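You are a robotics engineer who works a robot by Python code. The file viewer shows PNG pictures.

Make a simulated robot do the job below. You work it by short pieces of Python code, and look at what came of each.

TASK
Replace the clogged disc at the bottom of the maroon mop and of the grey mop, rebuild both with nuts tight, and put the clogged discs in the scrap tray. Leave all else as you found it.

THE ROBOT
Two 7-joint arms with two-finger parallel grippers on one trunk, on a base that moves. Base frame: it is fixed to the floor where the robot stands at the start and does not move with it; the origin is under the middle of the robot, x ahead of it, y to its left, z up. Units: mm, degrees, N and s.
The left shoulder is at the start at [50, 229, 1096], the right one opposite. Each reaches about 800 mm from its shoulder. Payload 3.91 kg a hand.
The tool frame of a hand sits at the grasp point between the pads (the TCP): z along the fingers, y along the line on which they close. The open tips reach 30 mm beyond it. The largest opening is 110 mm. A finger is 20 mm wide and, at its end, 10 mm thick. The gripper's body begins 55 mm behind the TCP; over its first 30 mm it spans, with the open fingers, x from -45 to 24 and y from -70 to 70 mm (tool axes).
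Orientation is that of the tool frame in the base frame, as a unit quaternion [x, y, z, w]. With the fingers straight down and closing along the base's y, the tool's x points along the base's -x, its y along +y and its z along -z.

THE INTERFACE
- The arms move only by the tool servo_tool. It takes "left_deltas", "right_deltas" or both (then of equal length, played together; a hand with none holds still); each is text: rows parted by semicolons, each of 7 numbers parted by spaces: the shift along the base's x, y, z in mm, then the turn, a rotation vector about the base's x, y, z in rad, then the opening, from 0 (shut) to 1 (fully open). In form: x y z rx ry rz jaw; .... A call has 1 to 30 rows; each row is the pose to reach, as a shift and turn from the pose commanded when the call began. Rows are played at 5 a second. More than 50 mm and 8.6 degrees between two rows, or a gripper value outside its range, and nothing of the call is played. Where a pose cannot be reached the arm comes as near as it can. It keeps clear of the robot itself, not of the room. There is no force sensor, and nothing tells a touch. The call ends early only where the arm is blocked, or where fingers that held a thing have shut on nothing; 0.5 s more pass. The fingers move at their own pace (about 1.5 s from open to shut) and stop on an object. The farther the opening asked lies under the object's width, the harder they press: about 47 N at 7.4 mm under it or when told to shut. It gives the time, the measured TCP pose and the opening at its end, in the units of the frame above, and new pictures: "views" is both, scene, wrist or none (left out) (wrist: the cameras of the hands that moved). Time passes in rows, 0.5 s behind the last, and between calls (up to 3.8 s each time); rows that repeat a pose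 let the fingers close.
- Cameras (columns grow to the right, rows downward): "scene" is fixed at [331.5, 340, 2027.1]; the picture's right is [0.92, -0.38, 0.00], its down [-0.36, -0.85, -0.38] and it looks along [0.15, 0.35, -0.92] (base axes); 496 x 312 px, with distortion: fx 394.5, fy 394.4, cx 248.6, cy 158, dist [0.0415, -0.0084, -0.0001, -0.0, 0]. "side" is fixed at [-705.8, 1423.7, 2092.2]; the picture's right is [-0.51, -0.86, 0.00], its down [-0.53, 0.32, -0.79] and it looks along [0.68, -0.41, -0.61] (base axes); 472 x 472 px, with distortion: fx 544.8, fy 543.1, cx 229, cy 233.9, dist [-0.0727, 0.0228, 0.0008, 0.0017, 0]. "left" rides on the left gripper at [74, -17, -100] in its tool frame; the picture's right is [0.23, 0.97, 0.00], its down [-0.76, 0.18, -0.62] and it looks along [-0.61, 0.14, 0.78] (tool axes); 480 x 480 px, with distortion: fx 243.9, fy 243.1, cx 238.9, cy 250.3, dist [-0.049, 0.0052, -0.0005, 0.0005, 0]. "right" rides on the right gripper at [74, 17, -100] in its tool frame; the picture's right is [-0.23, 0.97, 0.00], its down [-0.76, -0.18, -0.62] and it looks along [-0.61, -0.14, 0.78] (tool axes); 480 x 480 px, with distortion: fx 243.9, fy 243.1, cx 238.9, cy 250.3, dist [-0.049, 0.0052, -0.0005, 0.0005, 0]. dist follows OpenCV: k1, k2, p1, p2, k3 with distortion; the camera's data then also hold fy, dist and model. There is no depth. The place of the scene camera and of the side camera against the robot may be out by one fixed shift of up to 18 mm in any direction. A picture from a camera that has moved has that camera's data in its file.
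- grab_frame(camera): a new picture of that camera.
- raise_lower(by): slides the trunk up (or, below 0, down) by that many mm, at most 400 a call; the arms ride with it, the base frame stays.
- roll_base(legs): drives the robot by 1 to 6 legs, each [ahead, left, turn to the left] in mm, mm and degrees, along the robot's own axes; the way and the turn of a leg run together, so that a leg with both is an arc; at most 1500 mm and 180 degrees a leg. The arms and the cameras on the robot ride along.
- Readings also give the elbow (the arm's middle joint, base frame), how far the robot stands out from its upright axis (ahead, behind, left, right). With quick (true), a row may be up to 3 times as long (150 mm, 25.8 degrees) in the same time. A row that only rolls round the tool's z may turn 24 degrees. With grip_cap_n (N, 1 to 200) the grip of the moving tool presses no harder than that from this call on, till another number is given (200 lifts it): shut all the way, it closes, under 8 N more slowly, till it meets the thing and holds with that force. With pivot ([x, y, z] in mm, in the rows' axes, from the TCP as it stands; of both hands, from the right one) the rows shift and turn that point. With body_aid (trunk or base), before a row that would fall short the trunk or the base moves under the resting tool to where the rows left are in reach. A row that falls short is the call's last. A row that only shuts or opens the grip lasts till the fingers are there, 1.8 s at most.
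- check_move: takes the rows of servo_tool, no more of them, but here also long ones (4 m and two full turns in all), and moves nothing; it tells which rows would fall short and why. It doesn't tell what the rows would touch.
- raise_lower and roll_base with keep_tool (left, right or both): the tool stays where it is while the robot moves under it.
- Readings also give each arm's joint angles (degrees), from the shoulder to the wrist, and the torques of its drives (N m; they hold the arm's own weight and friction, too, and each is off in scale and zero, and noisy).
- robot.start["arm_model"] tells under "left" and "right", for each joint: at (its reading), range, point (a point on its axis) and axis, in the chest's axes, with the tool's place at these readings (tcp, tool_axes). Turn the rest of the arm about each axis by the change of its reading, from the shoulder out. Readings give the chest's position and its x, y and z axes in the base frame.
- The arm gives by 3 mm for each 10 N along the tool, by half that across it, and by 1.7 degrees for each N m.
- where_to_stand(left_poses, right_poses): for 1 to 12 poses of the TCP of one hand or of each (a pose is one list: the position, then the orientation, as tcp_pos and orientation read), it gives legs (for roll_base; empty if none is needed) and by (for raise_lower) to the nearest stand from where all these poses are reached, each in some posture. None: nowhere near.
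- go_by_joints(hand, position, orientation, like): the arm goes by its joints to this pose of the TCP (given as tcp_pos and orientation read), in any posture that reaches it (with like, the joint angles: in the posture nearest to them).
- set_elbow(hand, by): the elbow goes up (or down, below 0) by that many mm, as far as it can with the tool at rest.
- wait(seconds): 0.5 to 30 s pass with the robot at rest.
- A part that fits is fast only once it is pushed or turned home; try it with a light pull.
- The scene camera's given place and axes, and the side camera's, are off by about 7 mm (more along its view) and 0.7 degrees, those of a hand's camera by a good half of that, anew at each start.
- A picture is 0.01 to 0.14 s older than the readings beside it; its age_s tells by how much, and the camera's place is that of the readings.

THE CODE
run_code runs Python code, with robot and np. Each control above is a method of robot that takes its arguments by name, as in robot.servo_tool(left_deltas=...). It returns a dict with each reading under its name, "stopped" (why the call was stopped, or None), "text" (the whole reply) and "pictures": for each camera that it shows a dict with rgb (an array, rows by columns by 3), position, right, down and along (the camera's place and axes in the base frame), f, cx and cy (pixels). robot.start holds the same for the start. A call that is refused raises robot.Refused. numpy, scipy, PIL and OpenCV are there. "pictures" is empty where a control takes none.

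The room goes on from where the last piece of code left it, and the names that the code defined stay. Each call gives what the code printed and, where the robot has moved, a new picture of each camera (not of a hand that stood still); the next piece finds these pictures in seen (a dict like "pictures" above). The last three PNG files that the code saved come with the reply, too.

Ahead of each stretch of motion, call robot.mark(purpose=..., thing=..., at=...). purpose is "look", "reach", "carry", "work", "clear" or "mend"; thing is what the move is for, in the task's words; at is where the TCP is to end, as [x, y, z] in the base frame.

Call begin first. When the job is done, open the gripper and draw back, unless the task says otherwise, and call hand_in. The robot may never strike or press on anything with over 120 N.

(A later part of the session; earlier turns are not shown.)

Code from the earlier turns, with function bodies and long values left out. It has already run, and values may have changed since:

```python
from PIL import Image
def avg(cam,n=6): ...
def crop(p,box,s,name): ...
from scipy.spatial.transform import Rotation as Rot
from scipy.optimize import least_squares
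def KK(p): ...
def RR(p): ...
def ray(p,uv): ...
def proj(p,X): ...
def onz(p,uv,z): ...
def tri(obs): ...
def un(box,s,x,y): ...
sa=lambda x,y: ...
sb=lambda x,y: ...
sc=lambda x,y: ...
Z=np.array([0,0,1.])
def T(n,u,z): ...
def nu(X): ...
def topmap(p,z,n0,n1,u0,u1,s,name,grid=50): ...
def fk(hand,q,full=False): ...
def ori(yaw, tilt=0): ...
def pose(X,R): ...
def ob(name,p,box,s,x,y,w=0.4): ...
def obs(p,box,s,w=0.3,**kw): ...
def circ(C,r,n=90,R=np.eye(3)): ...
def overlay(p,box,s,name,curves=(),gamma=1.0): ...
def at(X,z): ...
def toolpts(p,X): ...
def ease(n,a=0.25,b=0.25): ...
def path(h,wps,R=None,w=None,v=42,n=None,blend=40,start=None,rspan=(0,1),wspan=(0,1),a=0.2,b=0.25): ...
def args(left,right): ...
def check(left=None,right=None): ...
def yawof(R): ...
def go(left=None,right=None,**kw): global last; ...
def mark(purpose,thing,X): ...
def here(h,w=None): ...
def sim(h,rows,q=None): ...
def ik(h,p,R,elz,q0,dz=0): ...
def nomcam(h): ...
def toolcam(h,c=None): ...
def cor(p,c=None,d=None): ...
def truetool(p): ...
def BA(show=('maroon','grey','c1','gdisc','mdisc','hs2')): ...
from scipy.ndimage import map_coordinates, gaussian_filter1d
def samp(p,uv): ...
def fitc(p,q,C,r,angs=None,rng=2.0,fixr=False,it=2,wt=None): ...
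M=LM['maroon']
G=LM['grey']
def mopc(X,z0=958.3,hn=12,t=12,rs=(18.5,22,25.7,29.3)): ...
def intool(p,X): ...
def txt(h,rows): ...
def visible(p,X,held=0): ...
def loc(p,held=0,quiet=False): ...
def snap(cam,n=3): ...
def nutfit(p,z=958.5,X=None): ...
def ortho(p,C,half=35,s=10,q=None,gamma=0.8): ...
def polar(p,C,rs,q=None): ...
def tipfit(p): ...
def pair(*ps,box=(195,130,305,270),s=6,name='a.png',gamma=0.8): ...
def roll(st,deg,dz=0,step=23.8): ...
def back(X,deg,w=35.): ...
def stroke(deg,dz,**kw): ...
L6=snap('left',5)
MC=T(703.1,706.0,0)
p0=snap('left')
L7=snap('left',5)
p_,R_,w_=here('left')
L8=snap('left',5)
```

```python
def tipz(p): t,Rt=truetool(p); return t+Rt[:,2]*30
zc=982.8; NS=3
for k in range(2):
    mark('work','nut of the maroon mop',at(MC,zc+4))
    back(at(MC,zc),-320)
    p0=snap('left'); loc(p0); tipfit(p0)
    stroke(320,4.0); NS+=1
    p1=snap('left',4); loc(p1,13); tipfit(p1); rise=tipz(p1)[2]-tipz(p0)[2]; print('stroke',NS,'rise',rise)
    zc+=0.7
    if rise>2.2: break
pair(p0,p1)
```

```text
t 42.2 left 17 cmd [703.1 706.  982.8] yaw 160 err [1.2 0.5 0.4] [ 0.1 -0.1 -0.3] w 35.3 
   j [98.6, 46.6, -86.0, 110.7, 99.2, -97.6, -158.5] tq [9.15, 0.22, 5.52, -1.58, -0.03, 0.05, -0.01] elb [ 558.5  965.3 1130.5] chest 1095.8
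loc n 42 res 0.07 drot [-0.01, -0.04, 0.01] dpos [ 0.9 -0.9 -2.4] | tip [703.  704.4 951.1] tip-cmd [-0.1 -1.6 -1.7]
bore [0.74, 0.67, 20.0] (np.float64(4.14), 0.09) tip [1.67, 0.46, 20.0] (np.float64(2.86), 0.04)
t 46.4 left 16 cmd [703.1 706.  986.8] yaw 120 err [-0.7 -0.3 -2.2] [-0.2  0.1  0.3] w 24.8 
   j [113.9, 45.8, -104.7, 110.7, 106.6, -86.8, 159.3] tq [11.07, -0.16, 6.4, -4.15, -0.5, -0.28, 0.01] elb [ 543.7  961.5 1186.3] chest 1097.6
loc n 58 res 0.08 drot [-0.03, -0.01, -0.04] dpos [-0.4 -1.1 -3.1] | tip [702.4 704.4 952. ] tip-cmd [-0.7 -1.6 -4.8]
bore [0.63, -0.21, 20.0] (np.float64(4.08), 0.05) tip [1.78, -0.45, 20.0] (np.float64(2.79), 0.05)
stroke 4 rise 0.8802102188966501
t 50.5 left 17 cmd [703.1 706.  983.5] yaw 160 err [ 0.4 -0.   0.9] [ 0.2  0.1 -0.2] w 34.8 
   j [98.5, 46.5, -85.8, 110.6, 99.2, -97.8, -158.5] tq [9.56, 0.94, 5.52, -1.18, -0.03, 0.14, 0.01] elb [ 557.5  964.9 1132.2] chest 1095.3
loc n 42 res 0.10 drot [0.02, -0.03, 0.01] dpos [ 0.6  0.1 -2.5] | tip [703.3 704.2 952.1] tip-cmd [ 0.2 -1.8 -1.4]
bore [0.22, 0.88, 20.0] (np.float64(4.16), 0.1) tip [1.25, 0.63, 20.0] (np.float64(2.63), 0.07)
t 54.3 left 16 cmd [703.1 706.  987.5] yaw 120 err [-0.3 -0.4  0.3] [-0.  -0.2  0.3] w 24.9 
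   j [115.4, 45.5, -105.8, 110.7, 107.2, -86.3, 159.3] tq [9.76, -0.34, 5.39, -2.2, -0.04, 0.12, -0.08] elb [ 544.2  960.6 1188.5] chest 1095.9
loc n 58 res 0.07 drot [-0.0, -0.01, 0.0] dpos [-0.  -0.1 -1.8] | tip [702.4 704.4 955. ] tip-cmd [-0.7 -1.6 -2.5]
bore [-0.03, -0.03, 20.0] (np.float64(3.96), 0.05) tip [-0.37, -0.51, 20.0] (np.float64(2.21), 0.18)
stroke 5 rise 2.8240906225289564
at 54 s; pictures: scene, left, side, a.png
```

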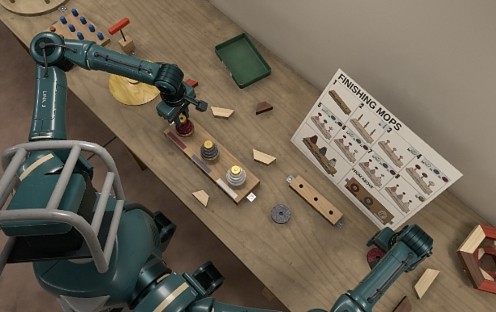

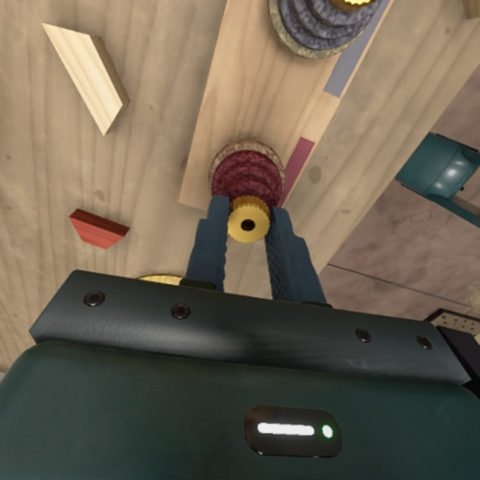

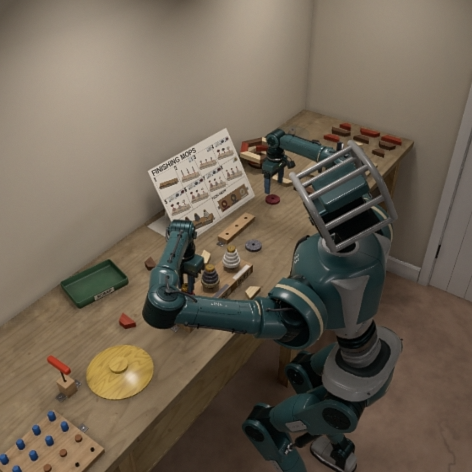

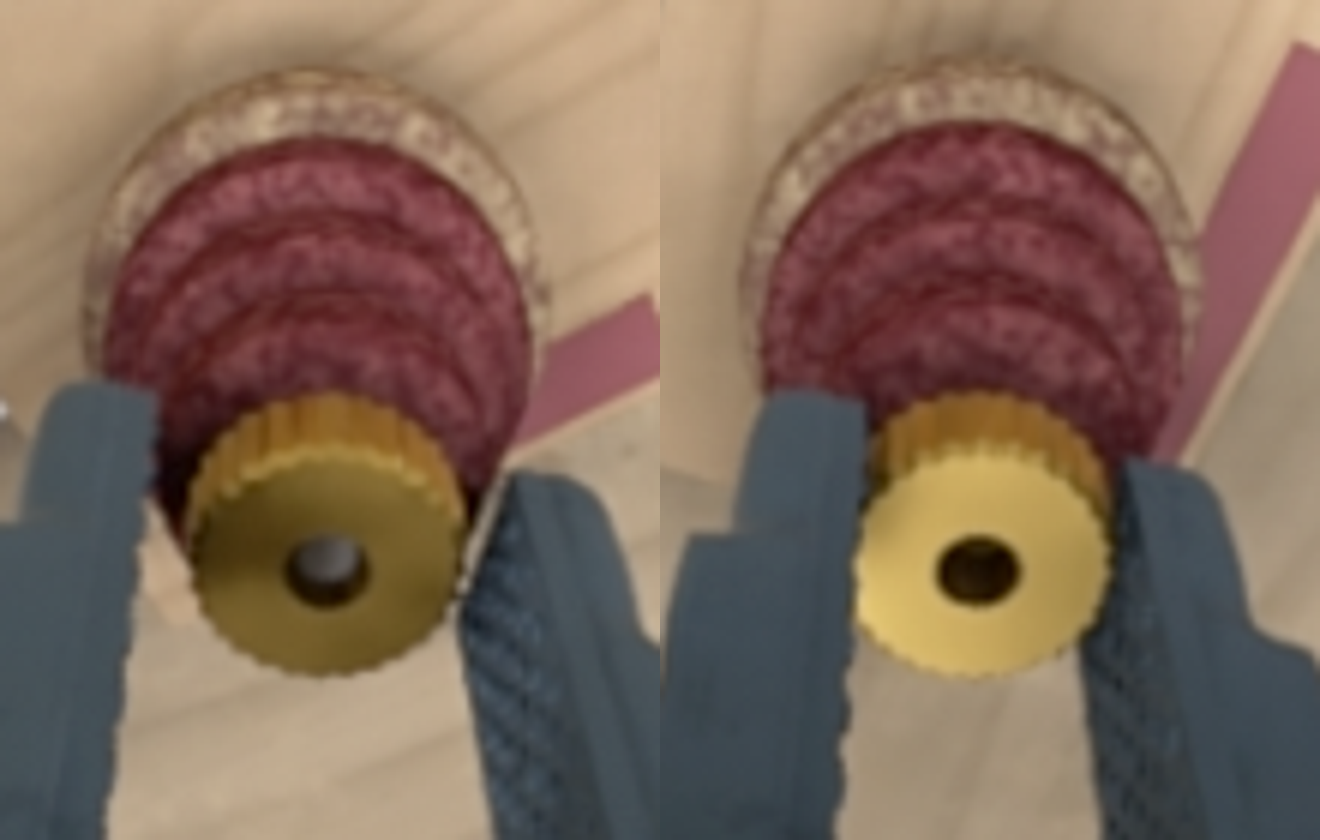

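```python
Lnutfree=p1
PK={'nut':T(600,832,0),1:T(600,770,0),2:T(600,701,0),3:T(600,625,0)}
p_,R_,w_=here('left')
rows=path('left',[p_+Z*26,at(PK['nut'],985),at(PK['nut'],871.0)],R=ori(60),blend=[14,55],v=36,rspan=(.08,.9),a=.3,b=.35)
check(rows)
for q in rows: print(nu(q[0]),end=' ')
mark('carry','nut of the maroon mop',rows[-1][0])
go(rows)
p2=snap('left'); loc(p2,13); tipfit(p2); pair(p1,p2)
```

```text
every row is in reach
[703.1 706.  991.6] [ 702.8  706.4 1004. ] [ 692.2  719.3 1010.5] [ 674.2  741.3 1005.5] [ 654.2  765.8 1000. ] [634.1 790.3 994.4] [615.2 813.4 983. ] [602.9 828.4 958.1] [600.  832.  927.5] [600.  832.  902.8] [600.  832.  885.1] [600.  832.  874.5] [600. 832. 871.] t 57.2 left 13 cmd [600. 832. 871.] yaw 60 err [ 0.6 -0.   0.5] [0.2 0.4 0.1] w 24.9 
   j [106.9, 79.6, -116.1, 133.0, 85.9, -81.3, 90.0] tq [5.09, -1.64, 5.01, -0.05, -0.01, 0.09, -0.08] elb [ 406.1 1053.6 1108.2] chest 1095.9
loc n 13 res 0.04 drot [-0.0, 0.0, -0.0] dpos [ 0.2 -0.1 -0.1] | tip [600.1 830.5 840.2] tip-cmd [ 0.1 -1.5 -0.8]
bore [-0.04, -0.05, 20.0] (np.float64(3.87), 0.05) tip [-0.01, -0.08, 20.0] (np.float64(2.51), 0.09)
at 57 s; pictures: scene, left, side, a.png
```

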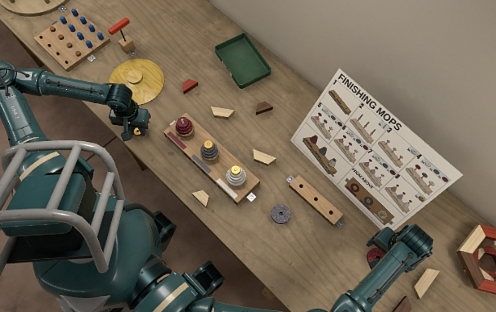

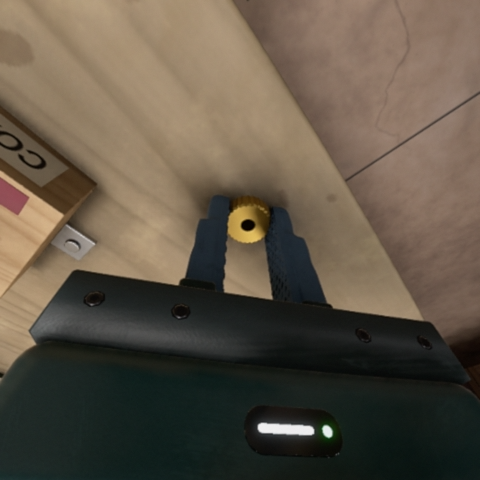

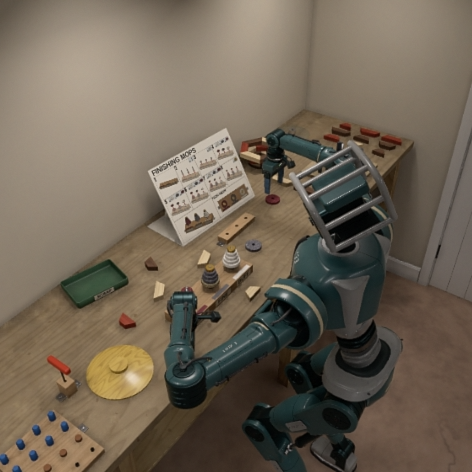

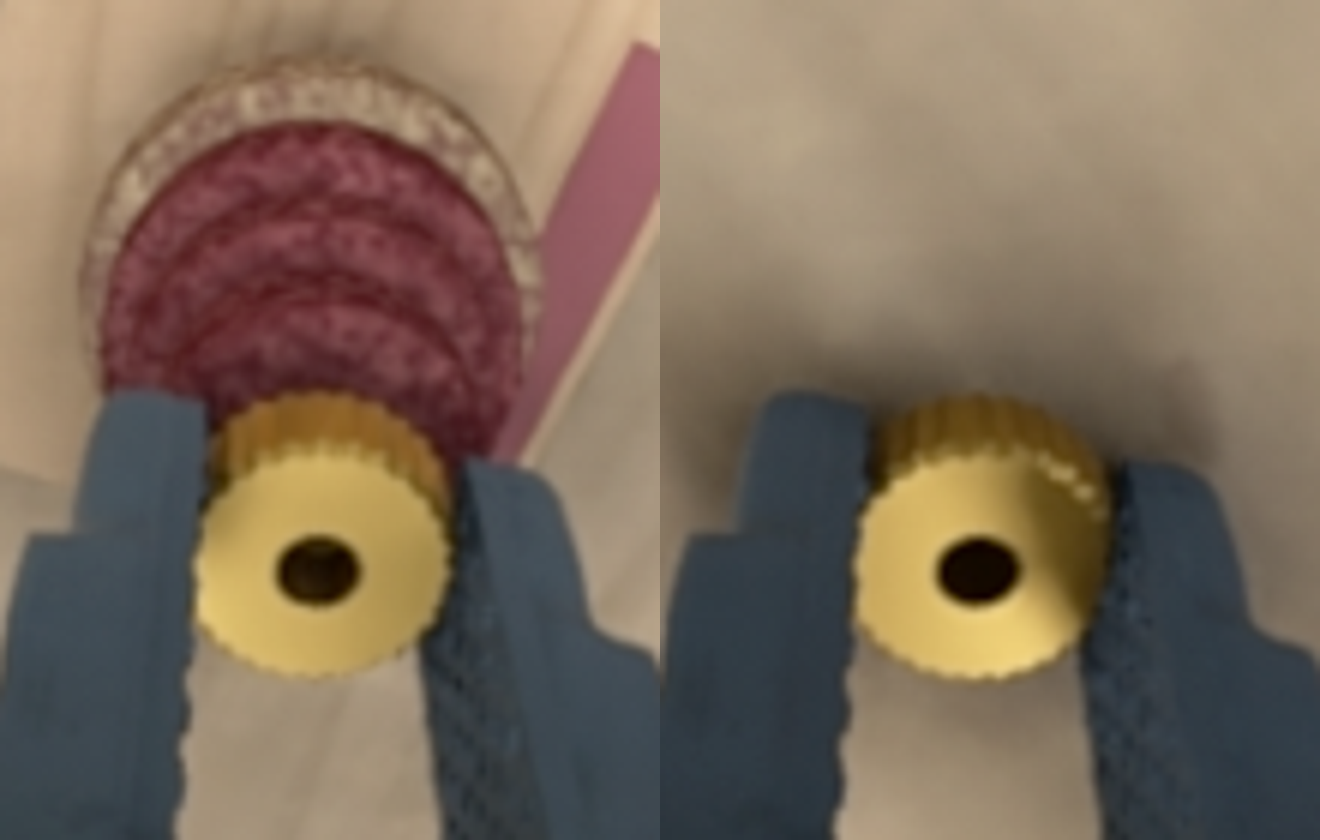

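```python
p_,R_,w_=here('left'); pn=p_-Z*1.3
mark('clear','nut of the maroon mop',pn)
go([(pn,R_,0.),(pn,R_,40.)])
p3=snap('left'); tipfit(p3); NUTM=dict(p=pn,R=R_,pic=p3)
tg=at(MC,969.5)
rows=path('left',[at(pn,1000),at(MC,1012),tg],R=ori(23),w=52,blend=[60,22],v=40,rspan=(.1,.85),a=.25,b=.35)
for q in rows: print(nu(q[0]),end=' ')
mark('reach','top disc of the maroon mop',tg)
go(rows)
D1=snap('left',5); loc(D1)
overlay(D1,(180,130,320,290),7,'a.png',[circ(at(M,959),3,20),circ(at(M,947.5),18),circ(at(M,934.8),18)],0.7)
Image.fromarray(ortho(D1,at(M,947.5),25,16,gamma=.7)).save('b.png')
```

```text
t 57.9 left 2 cmd [600.  832.  869.7] yaw 60 err [ 0.6  0.4 -0.1] [0.2 0.3 0.1] w 39.9 
   j [106.8, 79.6, -116.1, 133.0, 85.7, -81.2, 90.0] tq [4.4, -1.02, 4.45, 0.02, 0.02, 0.29, -0.06] elb [ 406.1 1053.6 1108.2] chest 1096.0
bore [0.03, -0.28, 20.0] (np.float64(3.89), 0.05) tip [0.01, -0.33, 20.0] (np.float64(2.46), 0.05)
[600.  832.  876.9] [600.  832.  898.6] [600.  832.  934.3] [604.1 827.  973.2] [622.2 804.8 999.2] [ 647.   774.6 1005.5] [ 672.1  743.9 1008.4] [ 694.9  716.1 1009.9] [703.1 706.  990.2] [703.1 706.  974.7] [703.1 706.  969.5] t 60.6 left 11 cmd [703.1 706.  969.5] yaw 23 err [-0.4 -1.5 -0.7] [0.  0.  0.1] w 51.7 
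   j [110.7, 46.0, -103.4, 111.5, 103.9, -86.5, 63.2] tq [8.95, -0.62, 5.51, -1.54, 0.0, 0.12, -0.01] elb [ 550.5  962.7 1175.5] chest 1096.0
loc n 116 res 0.17 drot [0.04, 0.02, -0.07] dpos [-1.   0.5  0.9] | tip [701.4 704.6 939.1] tip-cmd [-1.7 -1.4 -0.4]
at 61 s; pictures: scene, left, side, a.png, b.png
```

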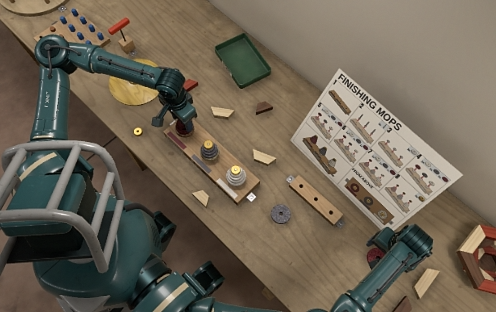

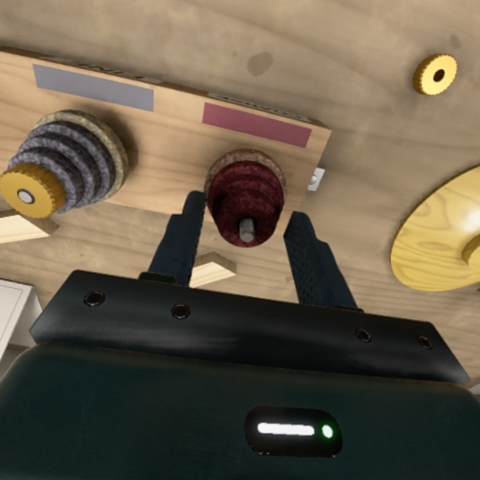

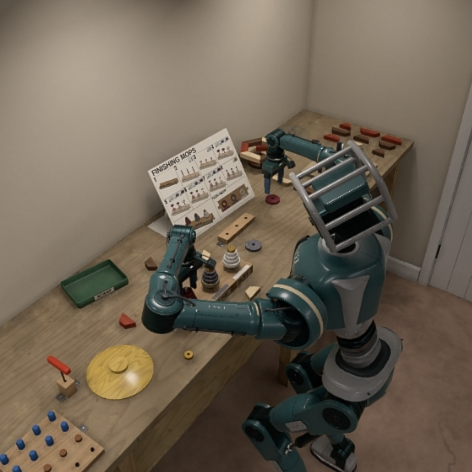

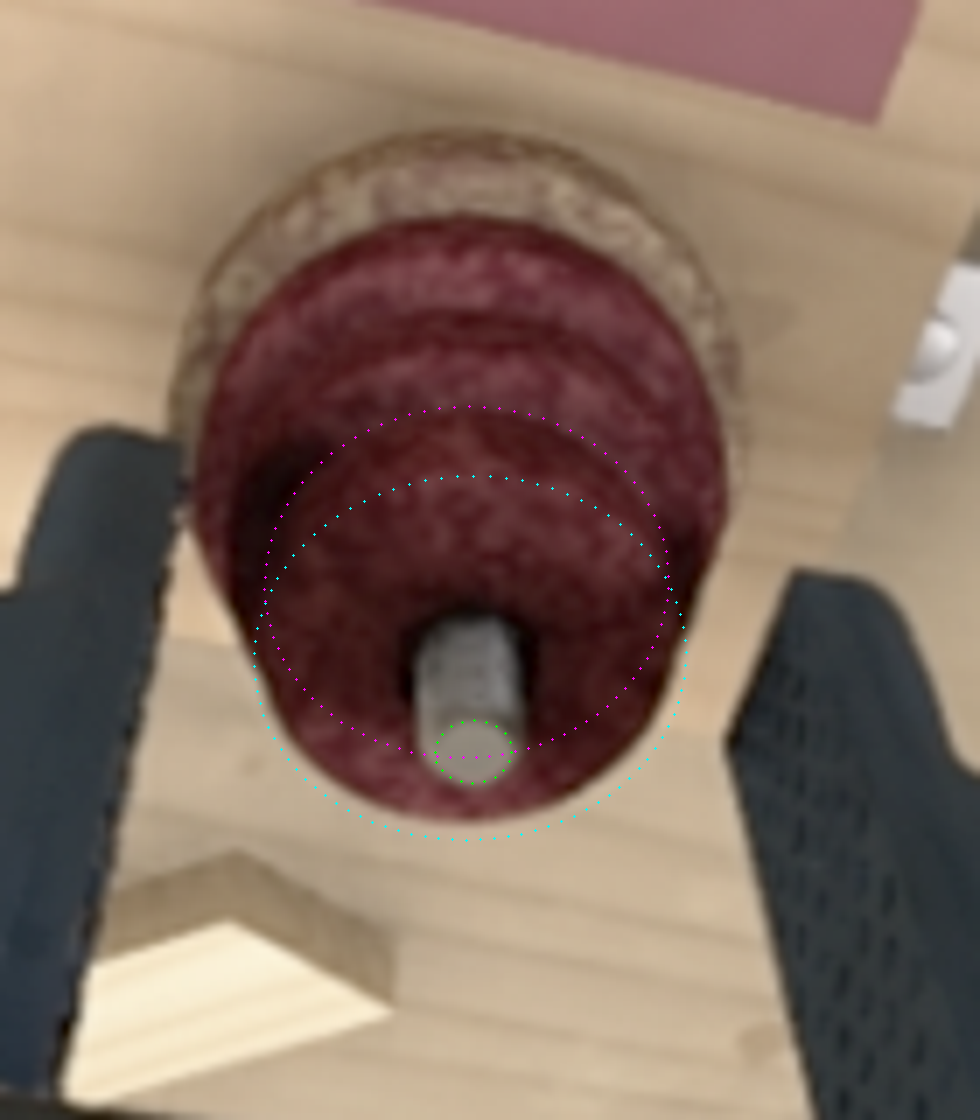

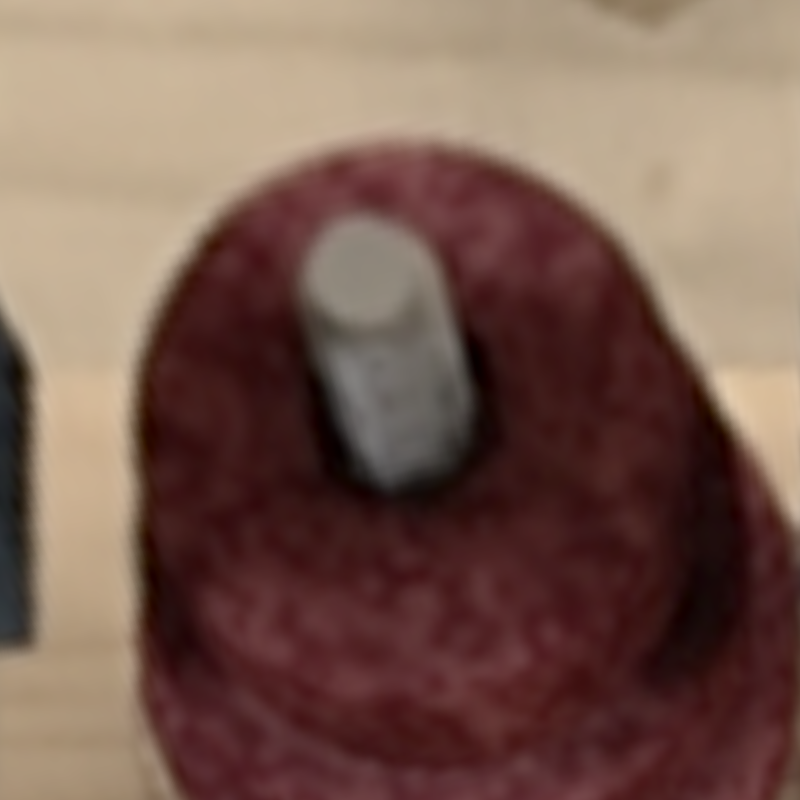

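```python
tg=T(704.3,705.8,967.3); R23=ori(23)
mark('carry','top disc of the maroon mop',at(PK[1],871.5))
go([(tg,R23,44.),(tg,R23,0.)],grip_cap_n=25)
D1g=snap('left',5); loc(D1g,18)
def liftpark(P,z,top=1018):
    p_,R_,w_=here('left')
    rows=path('left',[at(p_,top),at(P,top-18),at(P,z)],blend=[14,55],v=34,a=.35,b=.35)
    go(rows)
liftpark(PK[1],871.5)
D1p=snap('left',5)
pair(D1g,D1p,box=(185,150,315,290),gamma=.6)
```

```text
t 61.6 left 2 cmd [704.3 705.8 967.3] yaw 23 err [ 0.8 -1.1 -0.1] [0.  0.  0.1] w 34.6 
   j [110.5, 45.8, -103.5, 111.1, 103.7, -86.4, 63.0] tq [9.32, -0.4, 5.72, -1.54, 0.08, -0.02, -0.01] elb [ 552.7  963.3 1171.1] chest 1096.0
loc n 116 res 0.14 drot [0.09, 0.01, -0.04] dpos [-1.1  2.2  0.5] | tip [703.3 704.2 937.9] tip-cmd [-1.  -1.6  0.6]
t 64.5 left 13 cmd [600.  770.  871.5] yaw 23 err [-0.9  0.9  1.9] [ 0.1 -0.   0.1] w 34.2 
   j [103.5, 67.7, -112.8, 135.6, 86.2, -79.2, 67.0] tq [6.05, -0.33, 4.64, -0.46, 0.03, 0.1, -0.08] elb [ 464.5 1035.4 1116.8] chest 1095.7
at 65 s; pictures: scene, left, side, a.png
```

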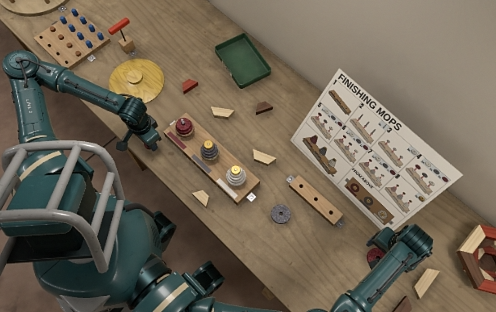

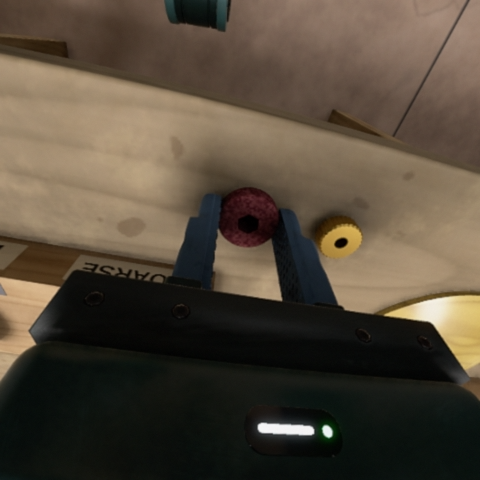

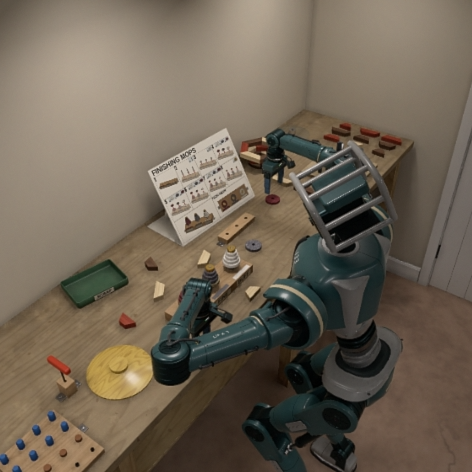

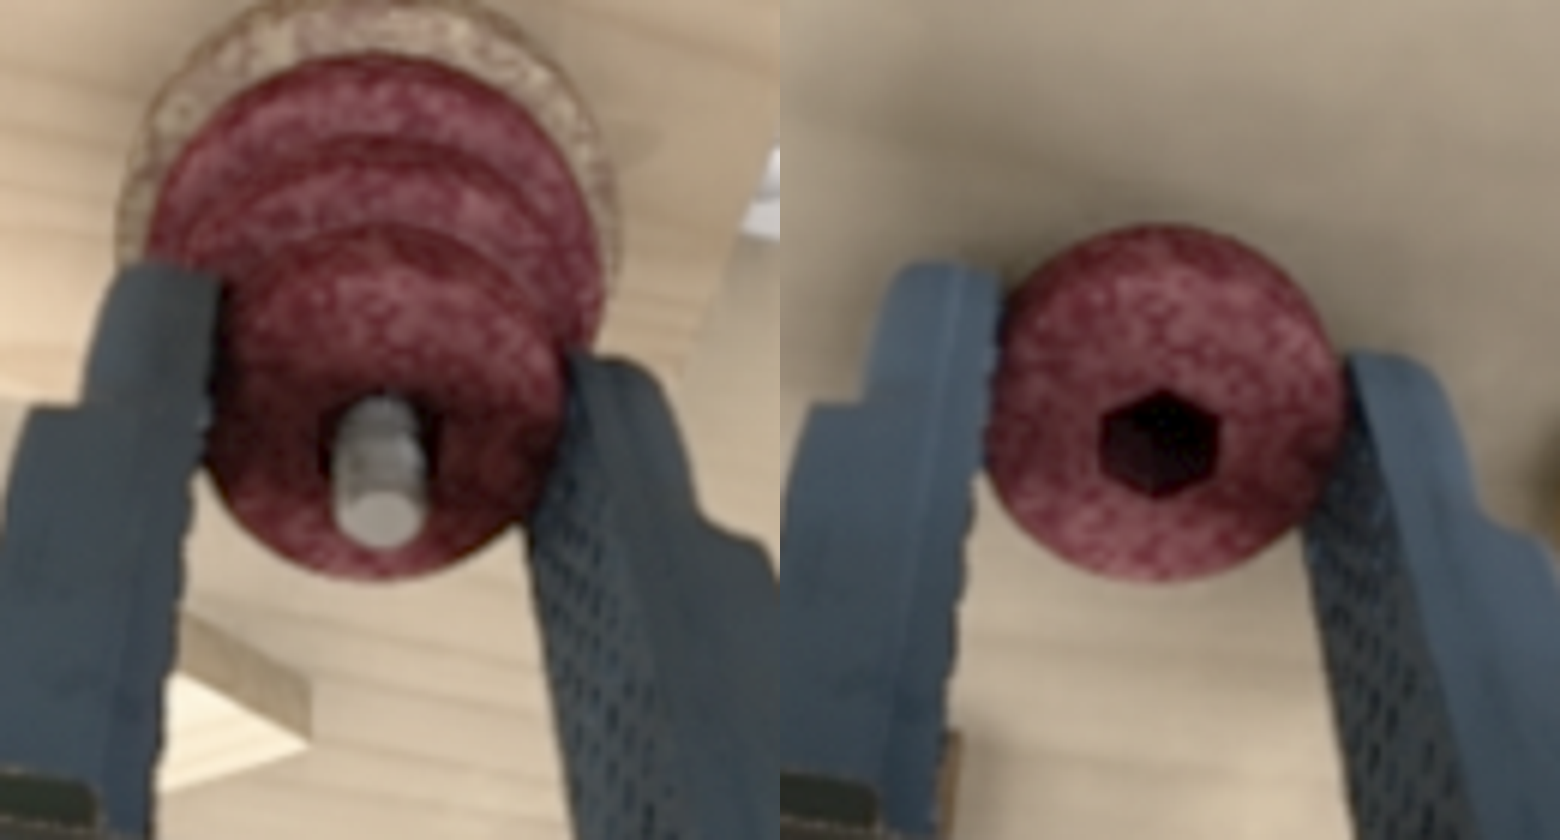

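```python
def hexfit(p,q,C,af=11.6,quiet=False):
    # dark hexagon on a plane z=C[2] of camera q's frame: returns centre and angle of a corner
    g=lambda X:np.log(samp(p,proj(q,X))[...,0].clip(3)+5)
    def pts_(x,y,an,d):
        a=np.radians(an+30+60*np.arange(6))[:,None]; t=np.linspace(-2.7,2.7,7)[None]
        return np.stack([x+d*np.cos(a)-t*np.sin(a),y+d*np.sin(a)+t*np.cos(a),C[2]+0*a*t],-1).reshape(-1,3)
    gg=np.arange(-14,14.01,0.1); xx,yy=np.meshgrid(gg,gg,indexing='ij'); I=g(np.stack([xx+C[0],yy+C[1],C[2]+0*xx],-1).reshape(-1,3)).reshape(xx.shape)
    def val(X): return map_coordinates(I,[(X[:,0]-C[0]+14)*10,(X[:,1]-C[1]+14)*10],order=1,mode='nearest')
    def sc(v): return -np.tanh(3*(val(pts_(*v[:3],af/2+.45))-val(pts_(*v[:3],af/2-.45)))).mean()
    best=min(([C[0]+dx,C[1]+dy,an] for dx in np.arange(-4,4.1,.7) for dy in np.arange(-3.5,3.6,.7) for an in range(0,60,10)),key=sc)
    from scipy.optimize import minimize
    m=minimize(sc,best,method='Nelder-Mead',options=dict(initial_simplex=np.array(best)+np.vstack([np.zeros(3),np.diag([.4,.4,5])])))
    return np.array([m.x[0],m.x[1],C[2]]),round(m.x[2]%60,1),round(-m.fun,2)
TL=toolcam('left');TR=toolcam('right')
PARK={}
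def release(key,thing,w):
    p_,R_,w_=here('left'); mark('clear',thing,p_); go([(p_,R_,w)])
    p=snap('left'); PARK[key]=dict(p=p_,R=R_,pic=p); print('hex after release',hexfit(p,TL,[0,0,21.5]))
def tomop(tg,w,thing,R=None,top=1008):
    p_,R_,w_=here('left'); mark('reach',thing,tg)
    go(path('left',[at(p_,top-12),at(tg,top),tg],R=R or R23,w=w,blend=[60,22],v=40,rspan=(.1,.85),wspan=(.15,.7),a=.25,b=.35))
print(hexfit(D1p,TL,[0,0,21.5]))
release('m1','top disc of the maroon mop',48.)
MD=T(704.2,705.9,0)
tomop(at(MD,954.3),56,'second disc of the maroon mop')
D2=snap('left',5); loc(D2)
overlay(D2,(180,130,320,290),7,'a.png',[circ(at(M,959),3,20),circ(at(M,933.5),21.3),circ(at(M,921),21.3)],0.6)
```

```text
(array([-0.2,  0.2, 21.5]), np.float64(49.3), np.float64(0.99))
t 65.1 left 1 cmd [600.  770.  871.5] yaw 23 err [-0.9  0.9  2. ] [0.  0.  0.1] w 48.3 
   j [103.5, 67.7, -112.8, 135.6, 86.2, -79.2, 67.0] tq [6.05, -1.07, 4.59, -0.05, 0.06, 0.02, -0.04] elb [ 464.5 1035.4 1116.8] chest 1095.7
hex after release (array([ 0.8, -0. , 21.5]), np.float64(49.3), np.float64(0.98))
t 67.6 left 10 cmd [704.2 705.9 954.3] yaw 23 err [-0.3 -0.4 -1. ] [-0.  -0.1  0.1] w 55.5 
   j [108.2, 46.2, -103.3, 111.6, 101.6, -85.4, 63.3] tq [9.08, 0.14, 5.61, -1.75, 0.02, 0.04, -0.09] elb [ 552.1  963.5 1164.1] chest 1096.3
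loc n 116 res 0.14 drot [0.04, 0.02, -0.02] dpos [-0.9  0.9 -0.1] | tip [703.6 705.2 923.7] tip-cmd [-0.6 -0.7 -0.6]
at 68 s; pictures: scene, left, side, a.png
```

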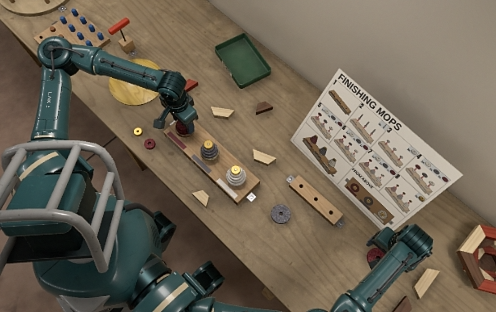

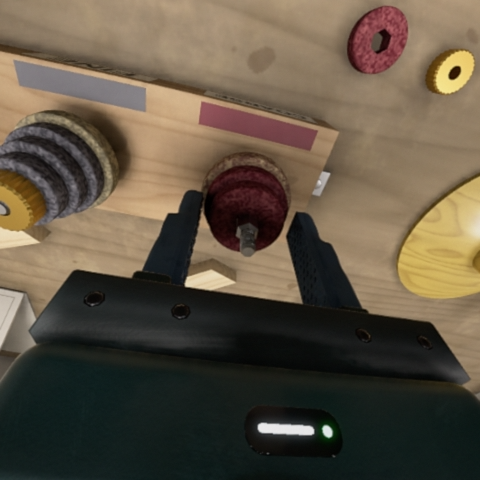

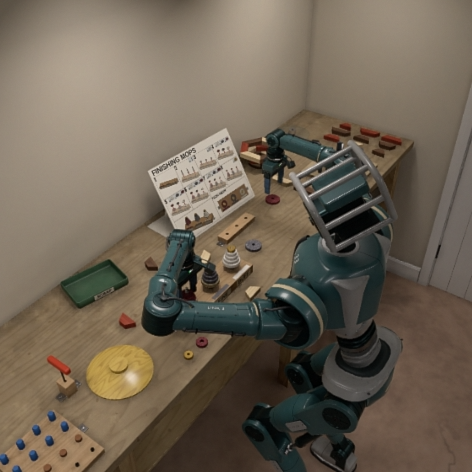

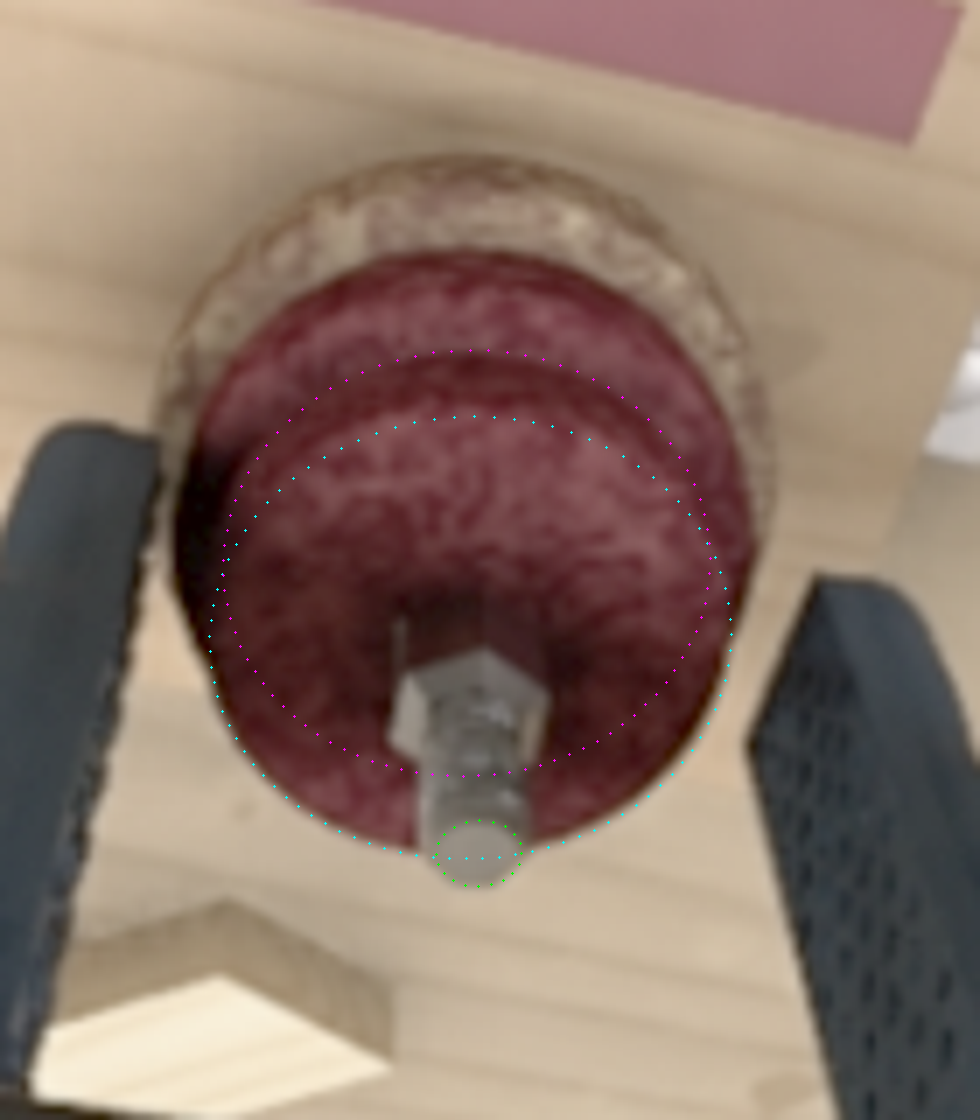

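```python
tg=T(703.8,705.4,954.6)
mark('carry','second disc of the maroon mop',at(PK[2],868.8))
go([(tg,R23,50.),(tg,R23,0.)])
D2g=snap('left',5); loc(D2g,22)
def liftpark(P,z,top=1018):
    p_,R_,w_=here('left')
    rows=path('left',[at(p_,top),at(P,top-18),at(P,z)],blend=[14,55],v=32,a=.5,b=.35)
    go(rows)
liftpark(PK[2],868.8)
D2p=snap('left',4); print(hexfit(D2p,TL,[0,0,20.5]))
pair(D2g,D2p,box=(185,150,315,290),gamma=.6)
```

```text
t 68.2 left 2 cmd [703.8 705.4 954.6] yaw 23 err [ 1.2  1.  -0.6] [-0.  -0.1 -0.2] w 50.1 
   j [108.2, 46.2, -103.2, 111.6, 101.7, -85.5, 63.2] tq [9.87, -0.67, 5.61, -2.1, 0.12, -0.13, 0.02] elb [ 551.5  965.9 1164.9] chest 1096.3
loc n 116 res 0.14 drot [0.03, 0.02, -0.01] dpos [-0.2 -0.4 -0.3] | tip [703.6 705.1 924.6] tip-cmd [-0.2 -0.3 -0. ]
t 71.7 left 16 cmd [600.  701.  868.8] yaw 23 err [-1.2 -0.5  6.3] [-0.  -0.2 -0.2] w 50.6 
   j [102.7, 52.0, -111.2, 134.7, 87.6, -76.6, 81.3] tq [3.52, -0.98, 1.1, -1.51, -0.23, 0.52, -0.06] elb [ 535.4  984.  1136.8] chest 1095.9
(array([-3.3,  1.3, 20.5]), np.float64(49.1), np.float64(0.97))
at 72 s; pictures: scene, left, side, a.png
```

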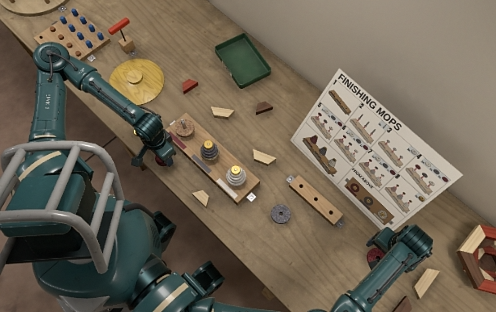

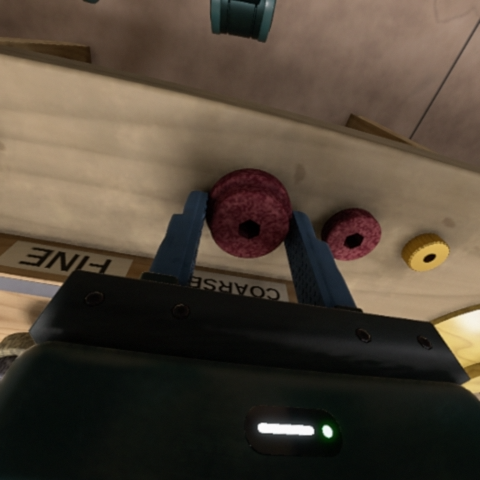

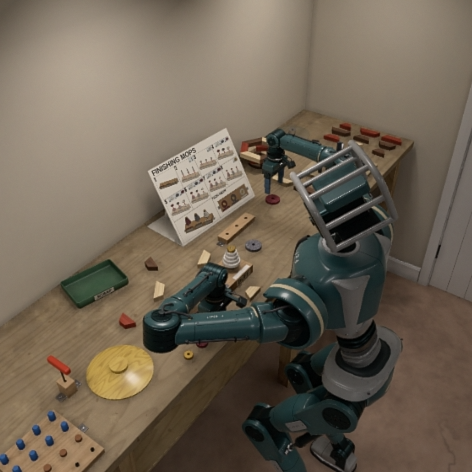

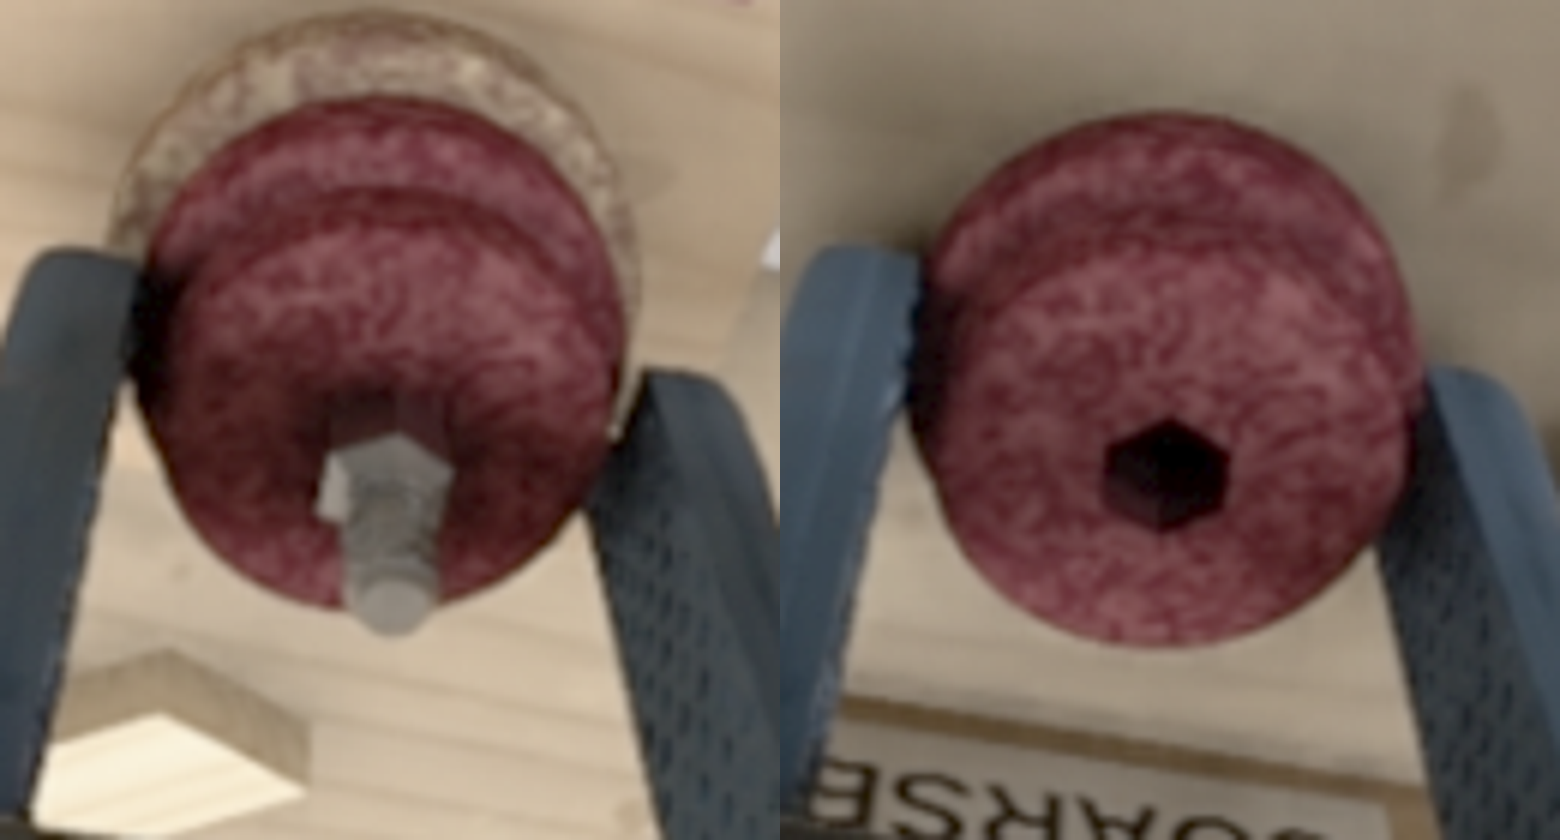

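```python
# heights of disc tops from views on opposite sides
def arcfit(views,z0,r0,X):
    # views: (pic, angles in base deg, sign) edges where top face (bright) turns into side (dark)
    E=[]
    for p,angs,wt in views:
        a=np.radians(angs); D=np.stack([np.cos(a),np.sin(a),0*a],1); s=np.arange(-1.8,1.81,.05); Xs=at(X,z0)+D[:,None]*(r0+s)[None,:,None]
        uv=proj(cor(p),Xs.reshape(-1,3)).reshape(len(a),len(s),2); g=gaussian_filter1d(samp(p,uv),5,axis=1,order=1)@np.array(wt,float)
        for q in uv[np.arange(len(a)),g.argmax(1)]: E.append(np.r_[ray(cor(p),q)])
    E=np.array(E)
    def f(v):
        P_=E[:,:3]+E[:,3:]*((v[0]-E[:,2])/E[:,5])[:,None]; return np.linalg.norm(P_[:,:2]-X[:2],axis=1)-v[1]
    s=least_squares(f,[z0,r0],loss='cauchy',f_scale=.3); return s.x,round(np.median(abs(s.fun)),2)
print('d1',arcfit([(D1,np.arange(-40,110,3),[1,1,1])],946,17.3,M))
print('d2',arcfit([(D2,np.r_[np.arange(-40,20,2),np.arange(55,115,2)],[1,1,1])],933.5,21.3,M))
def mopc(X,tops=(958.4,946.3,934,921.7,909.4,897),rs=(13,17.3,21.3,25.3,29.3)):
    return [np.vstack([circ(at(X,tops[i]),r,60),circ(at(X,tops[i+1]),r,60)]) for i,r in enumerate(rs)]
overlay(D1,(0,100,140,225),10,'a.png',mopc(G),0.8)
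def ftip(p):
    q=dict(toolcam(p['cam'],np.zeros(6))); q['rgb']=p['rgb']; return q
def tipsov(p,box=(170,175,320,260),s=9): return overlay(ftip(p),box,s,None,[np.array([[x,y*p['w']/2,z] for x in(-10,10) for y in(-1,1)]) for z in (30,34)],0.55)
Image.fromarray(np.vstack([tipsov(p3),tipsov(PARK['m1']['pic'])])).save('b.png')
```

```text
d1 (array([945.8,  17.4]), np.float64(0.09))
d2 (array([932.5,  21.8]), np.float64(0.16))
at 72 s; pictures: a.png, b.png
```

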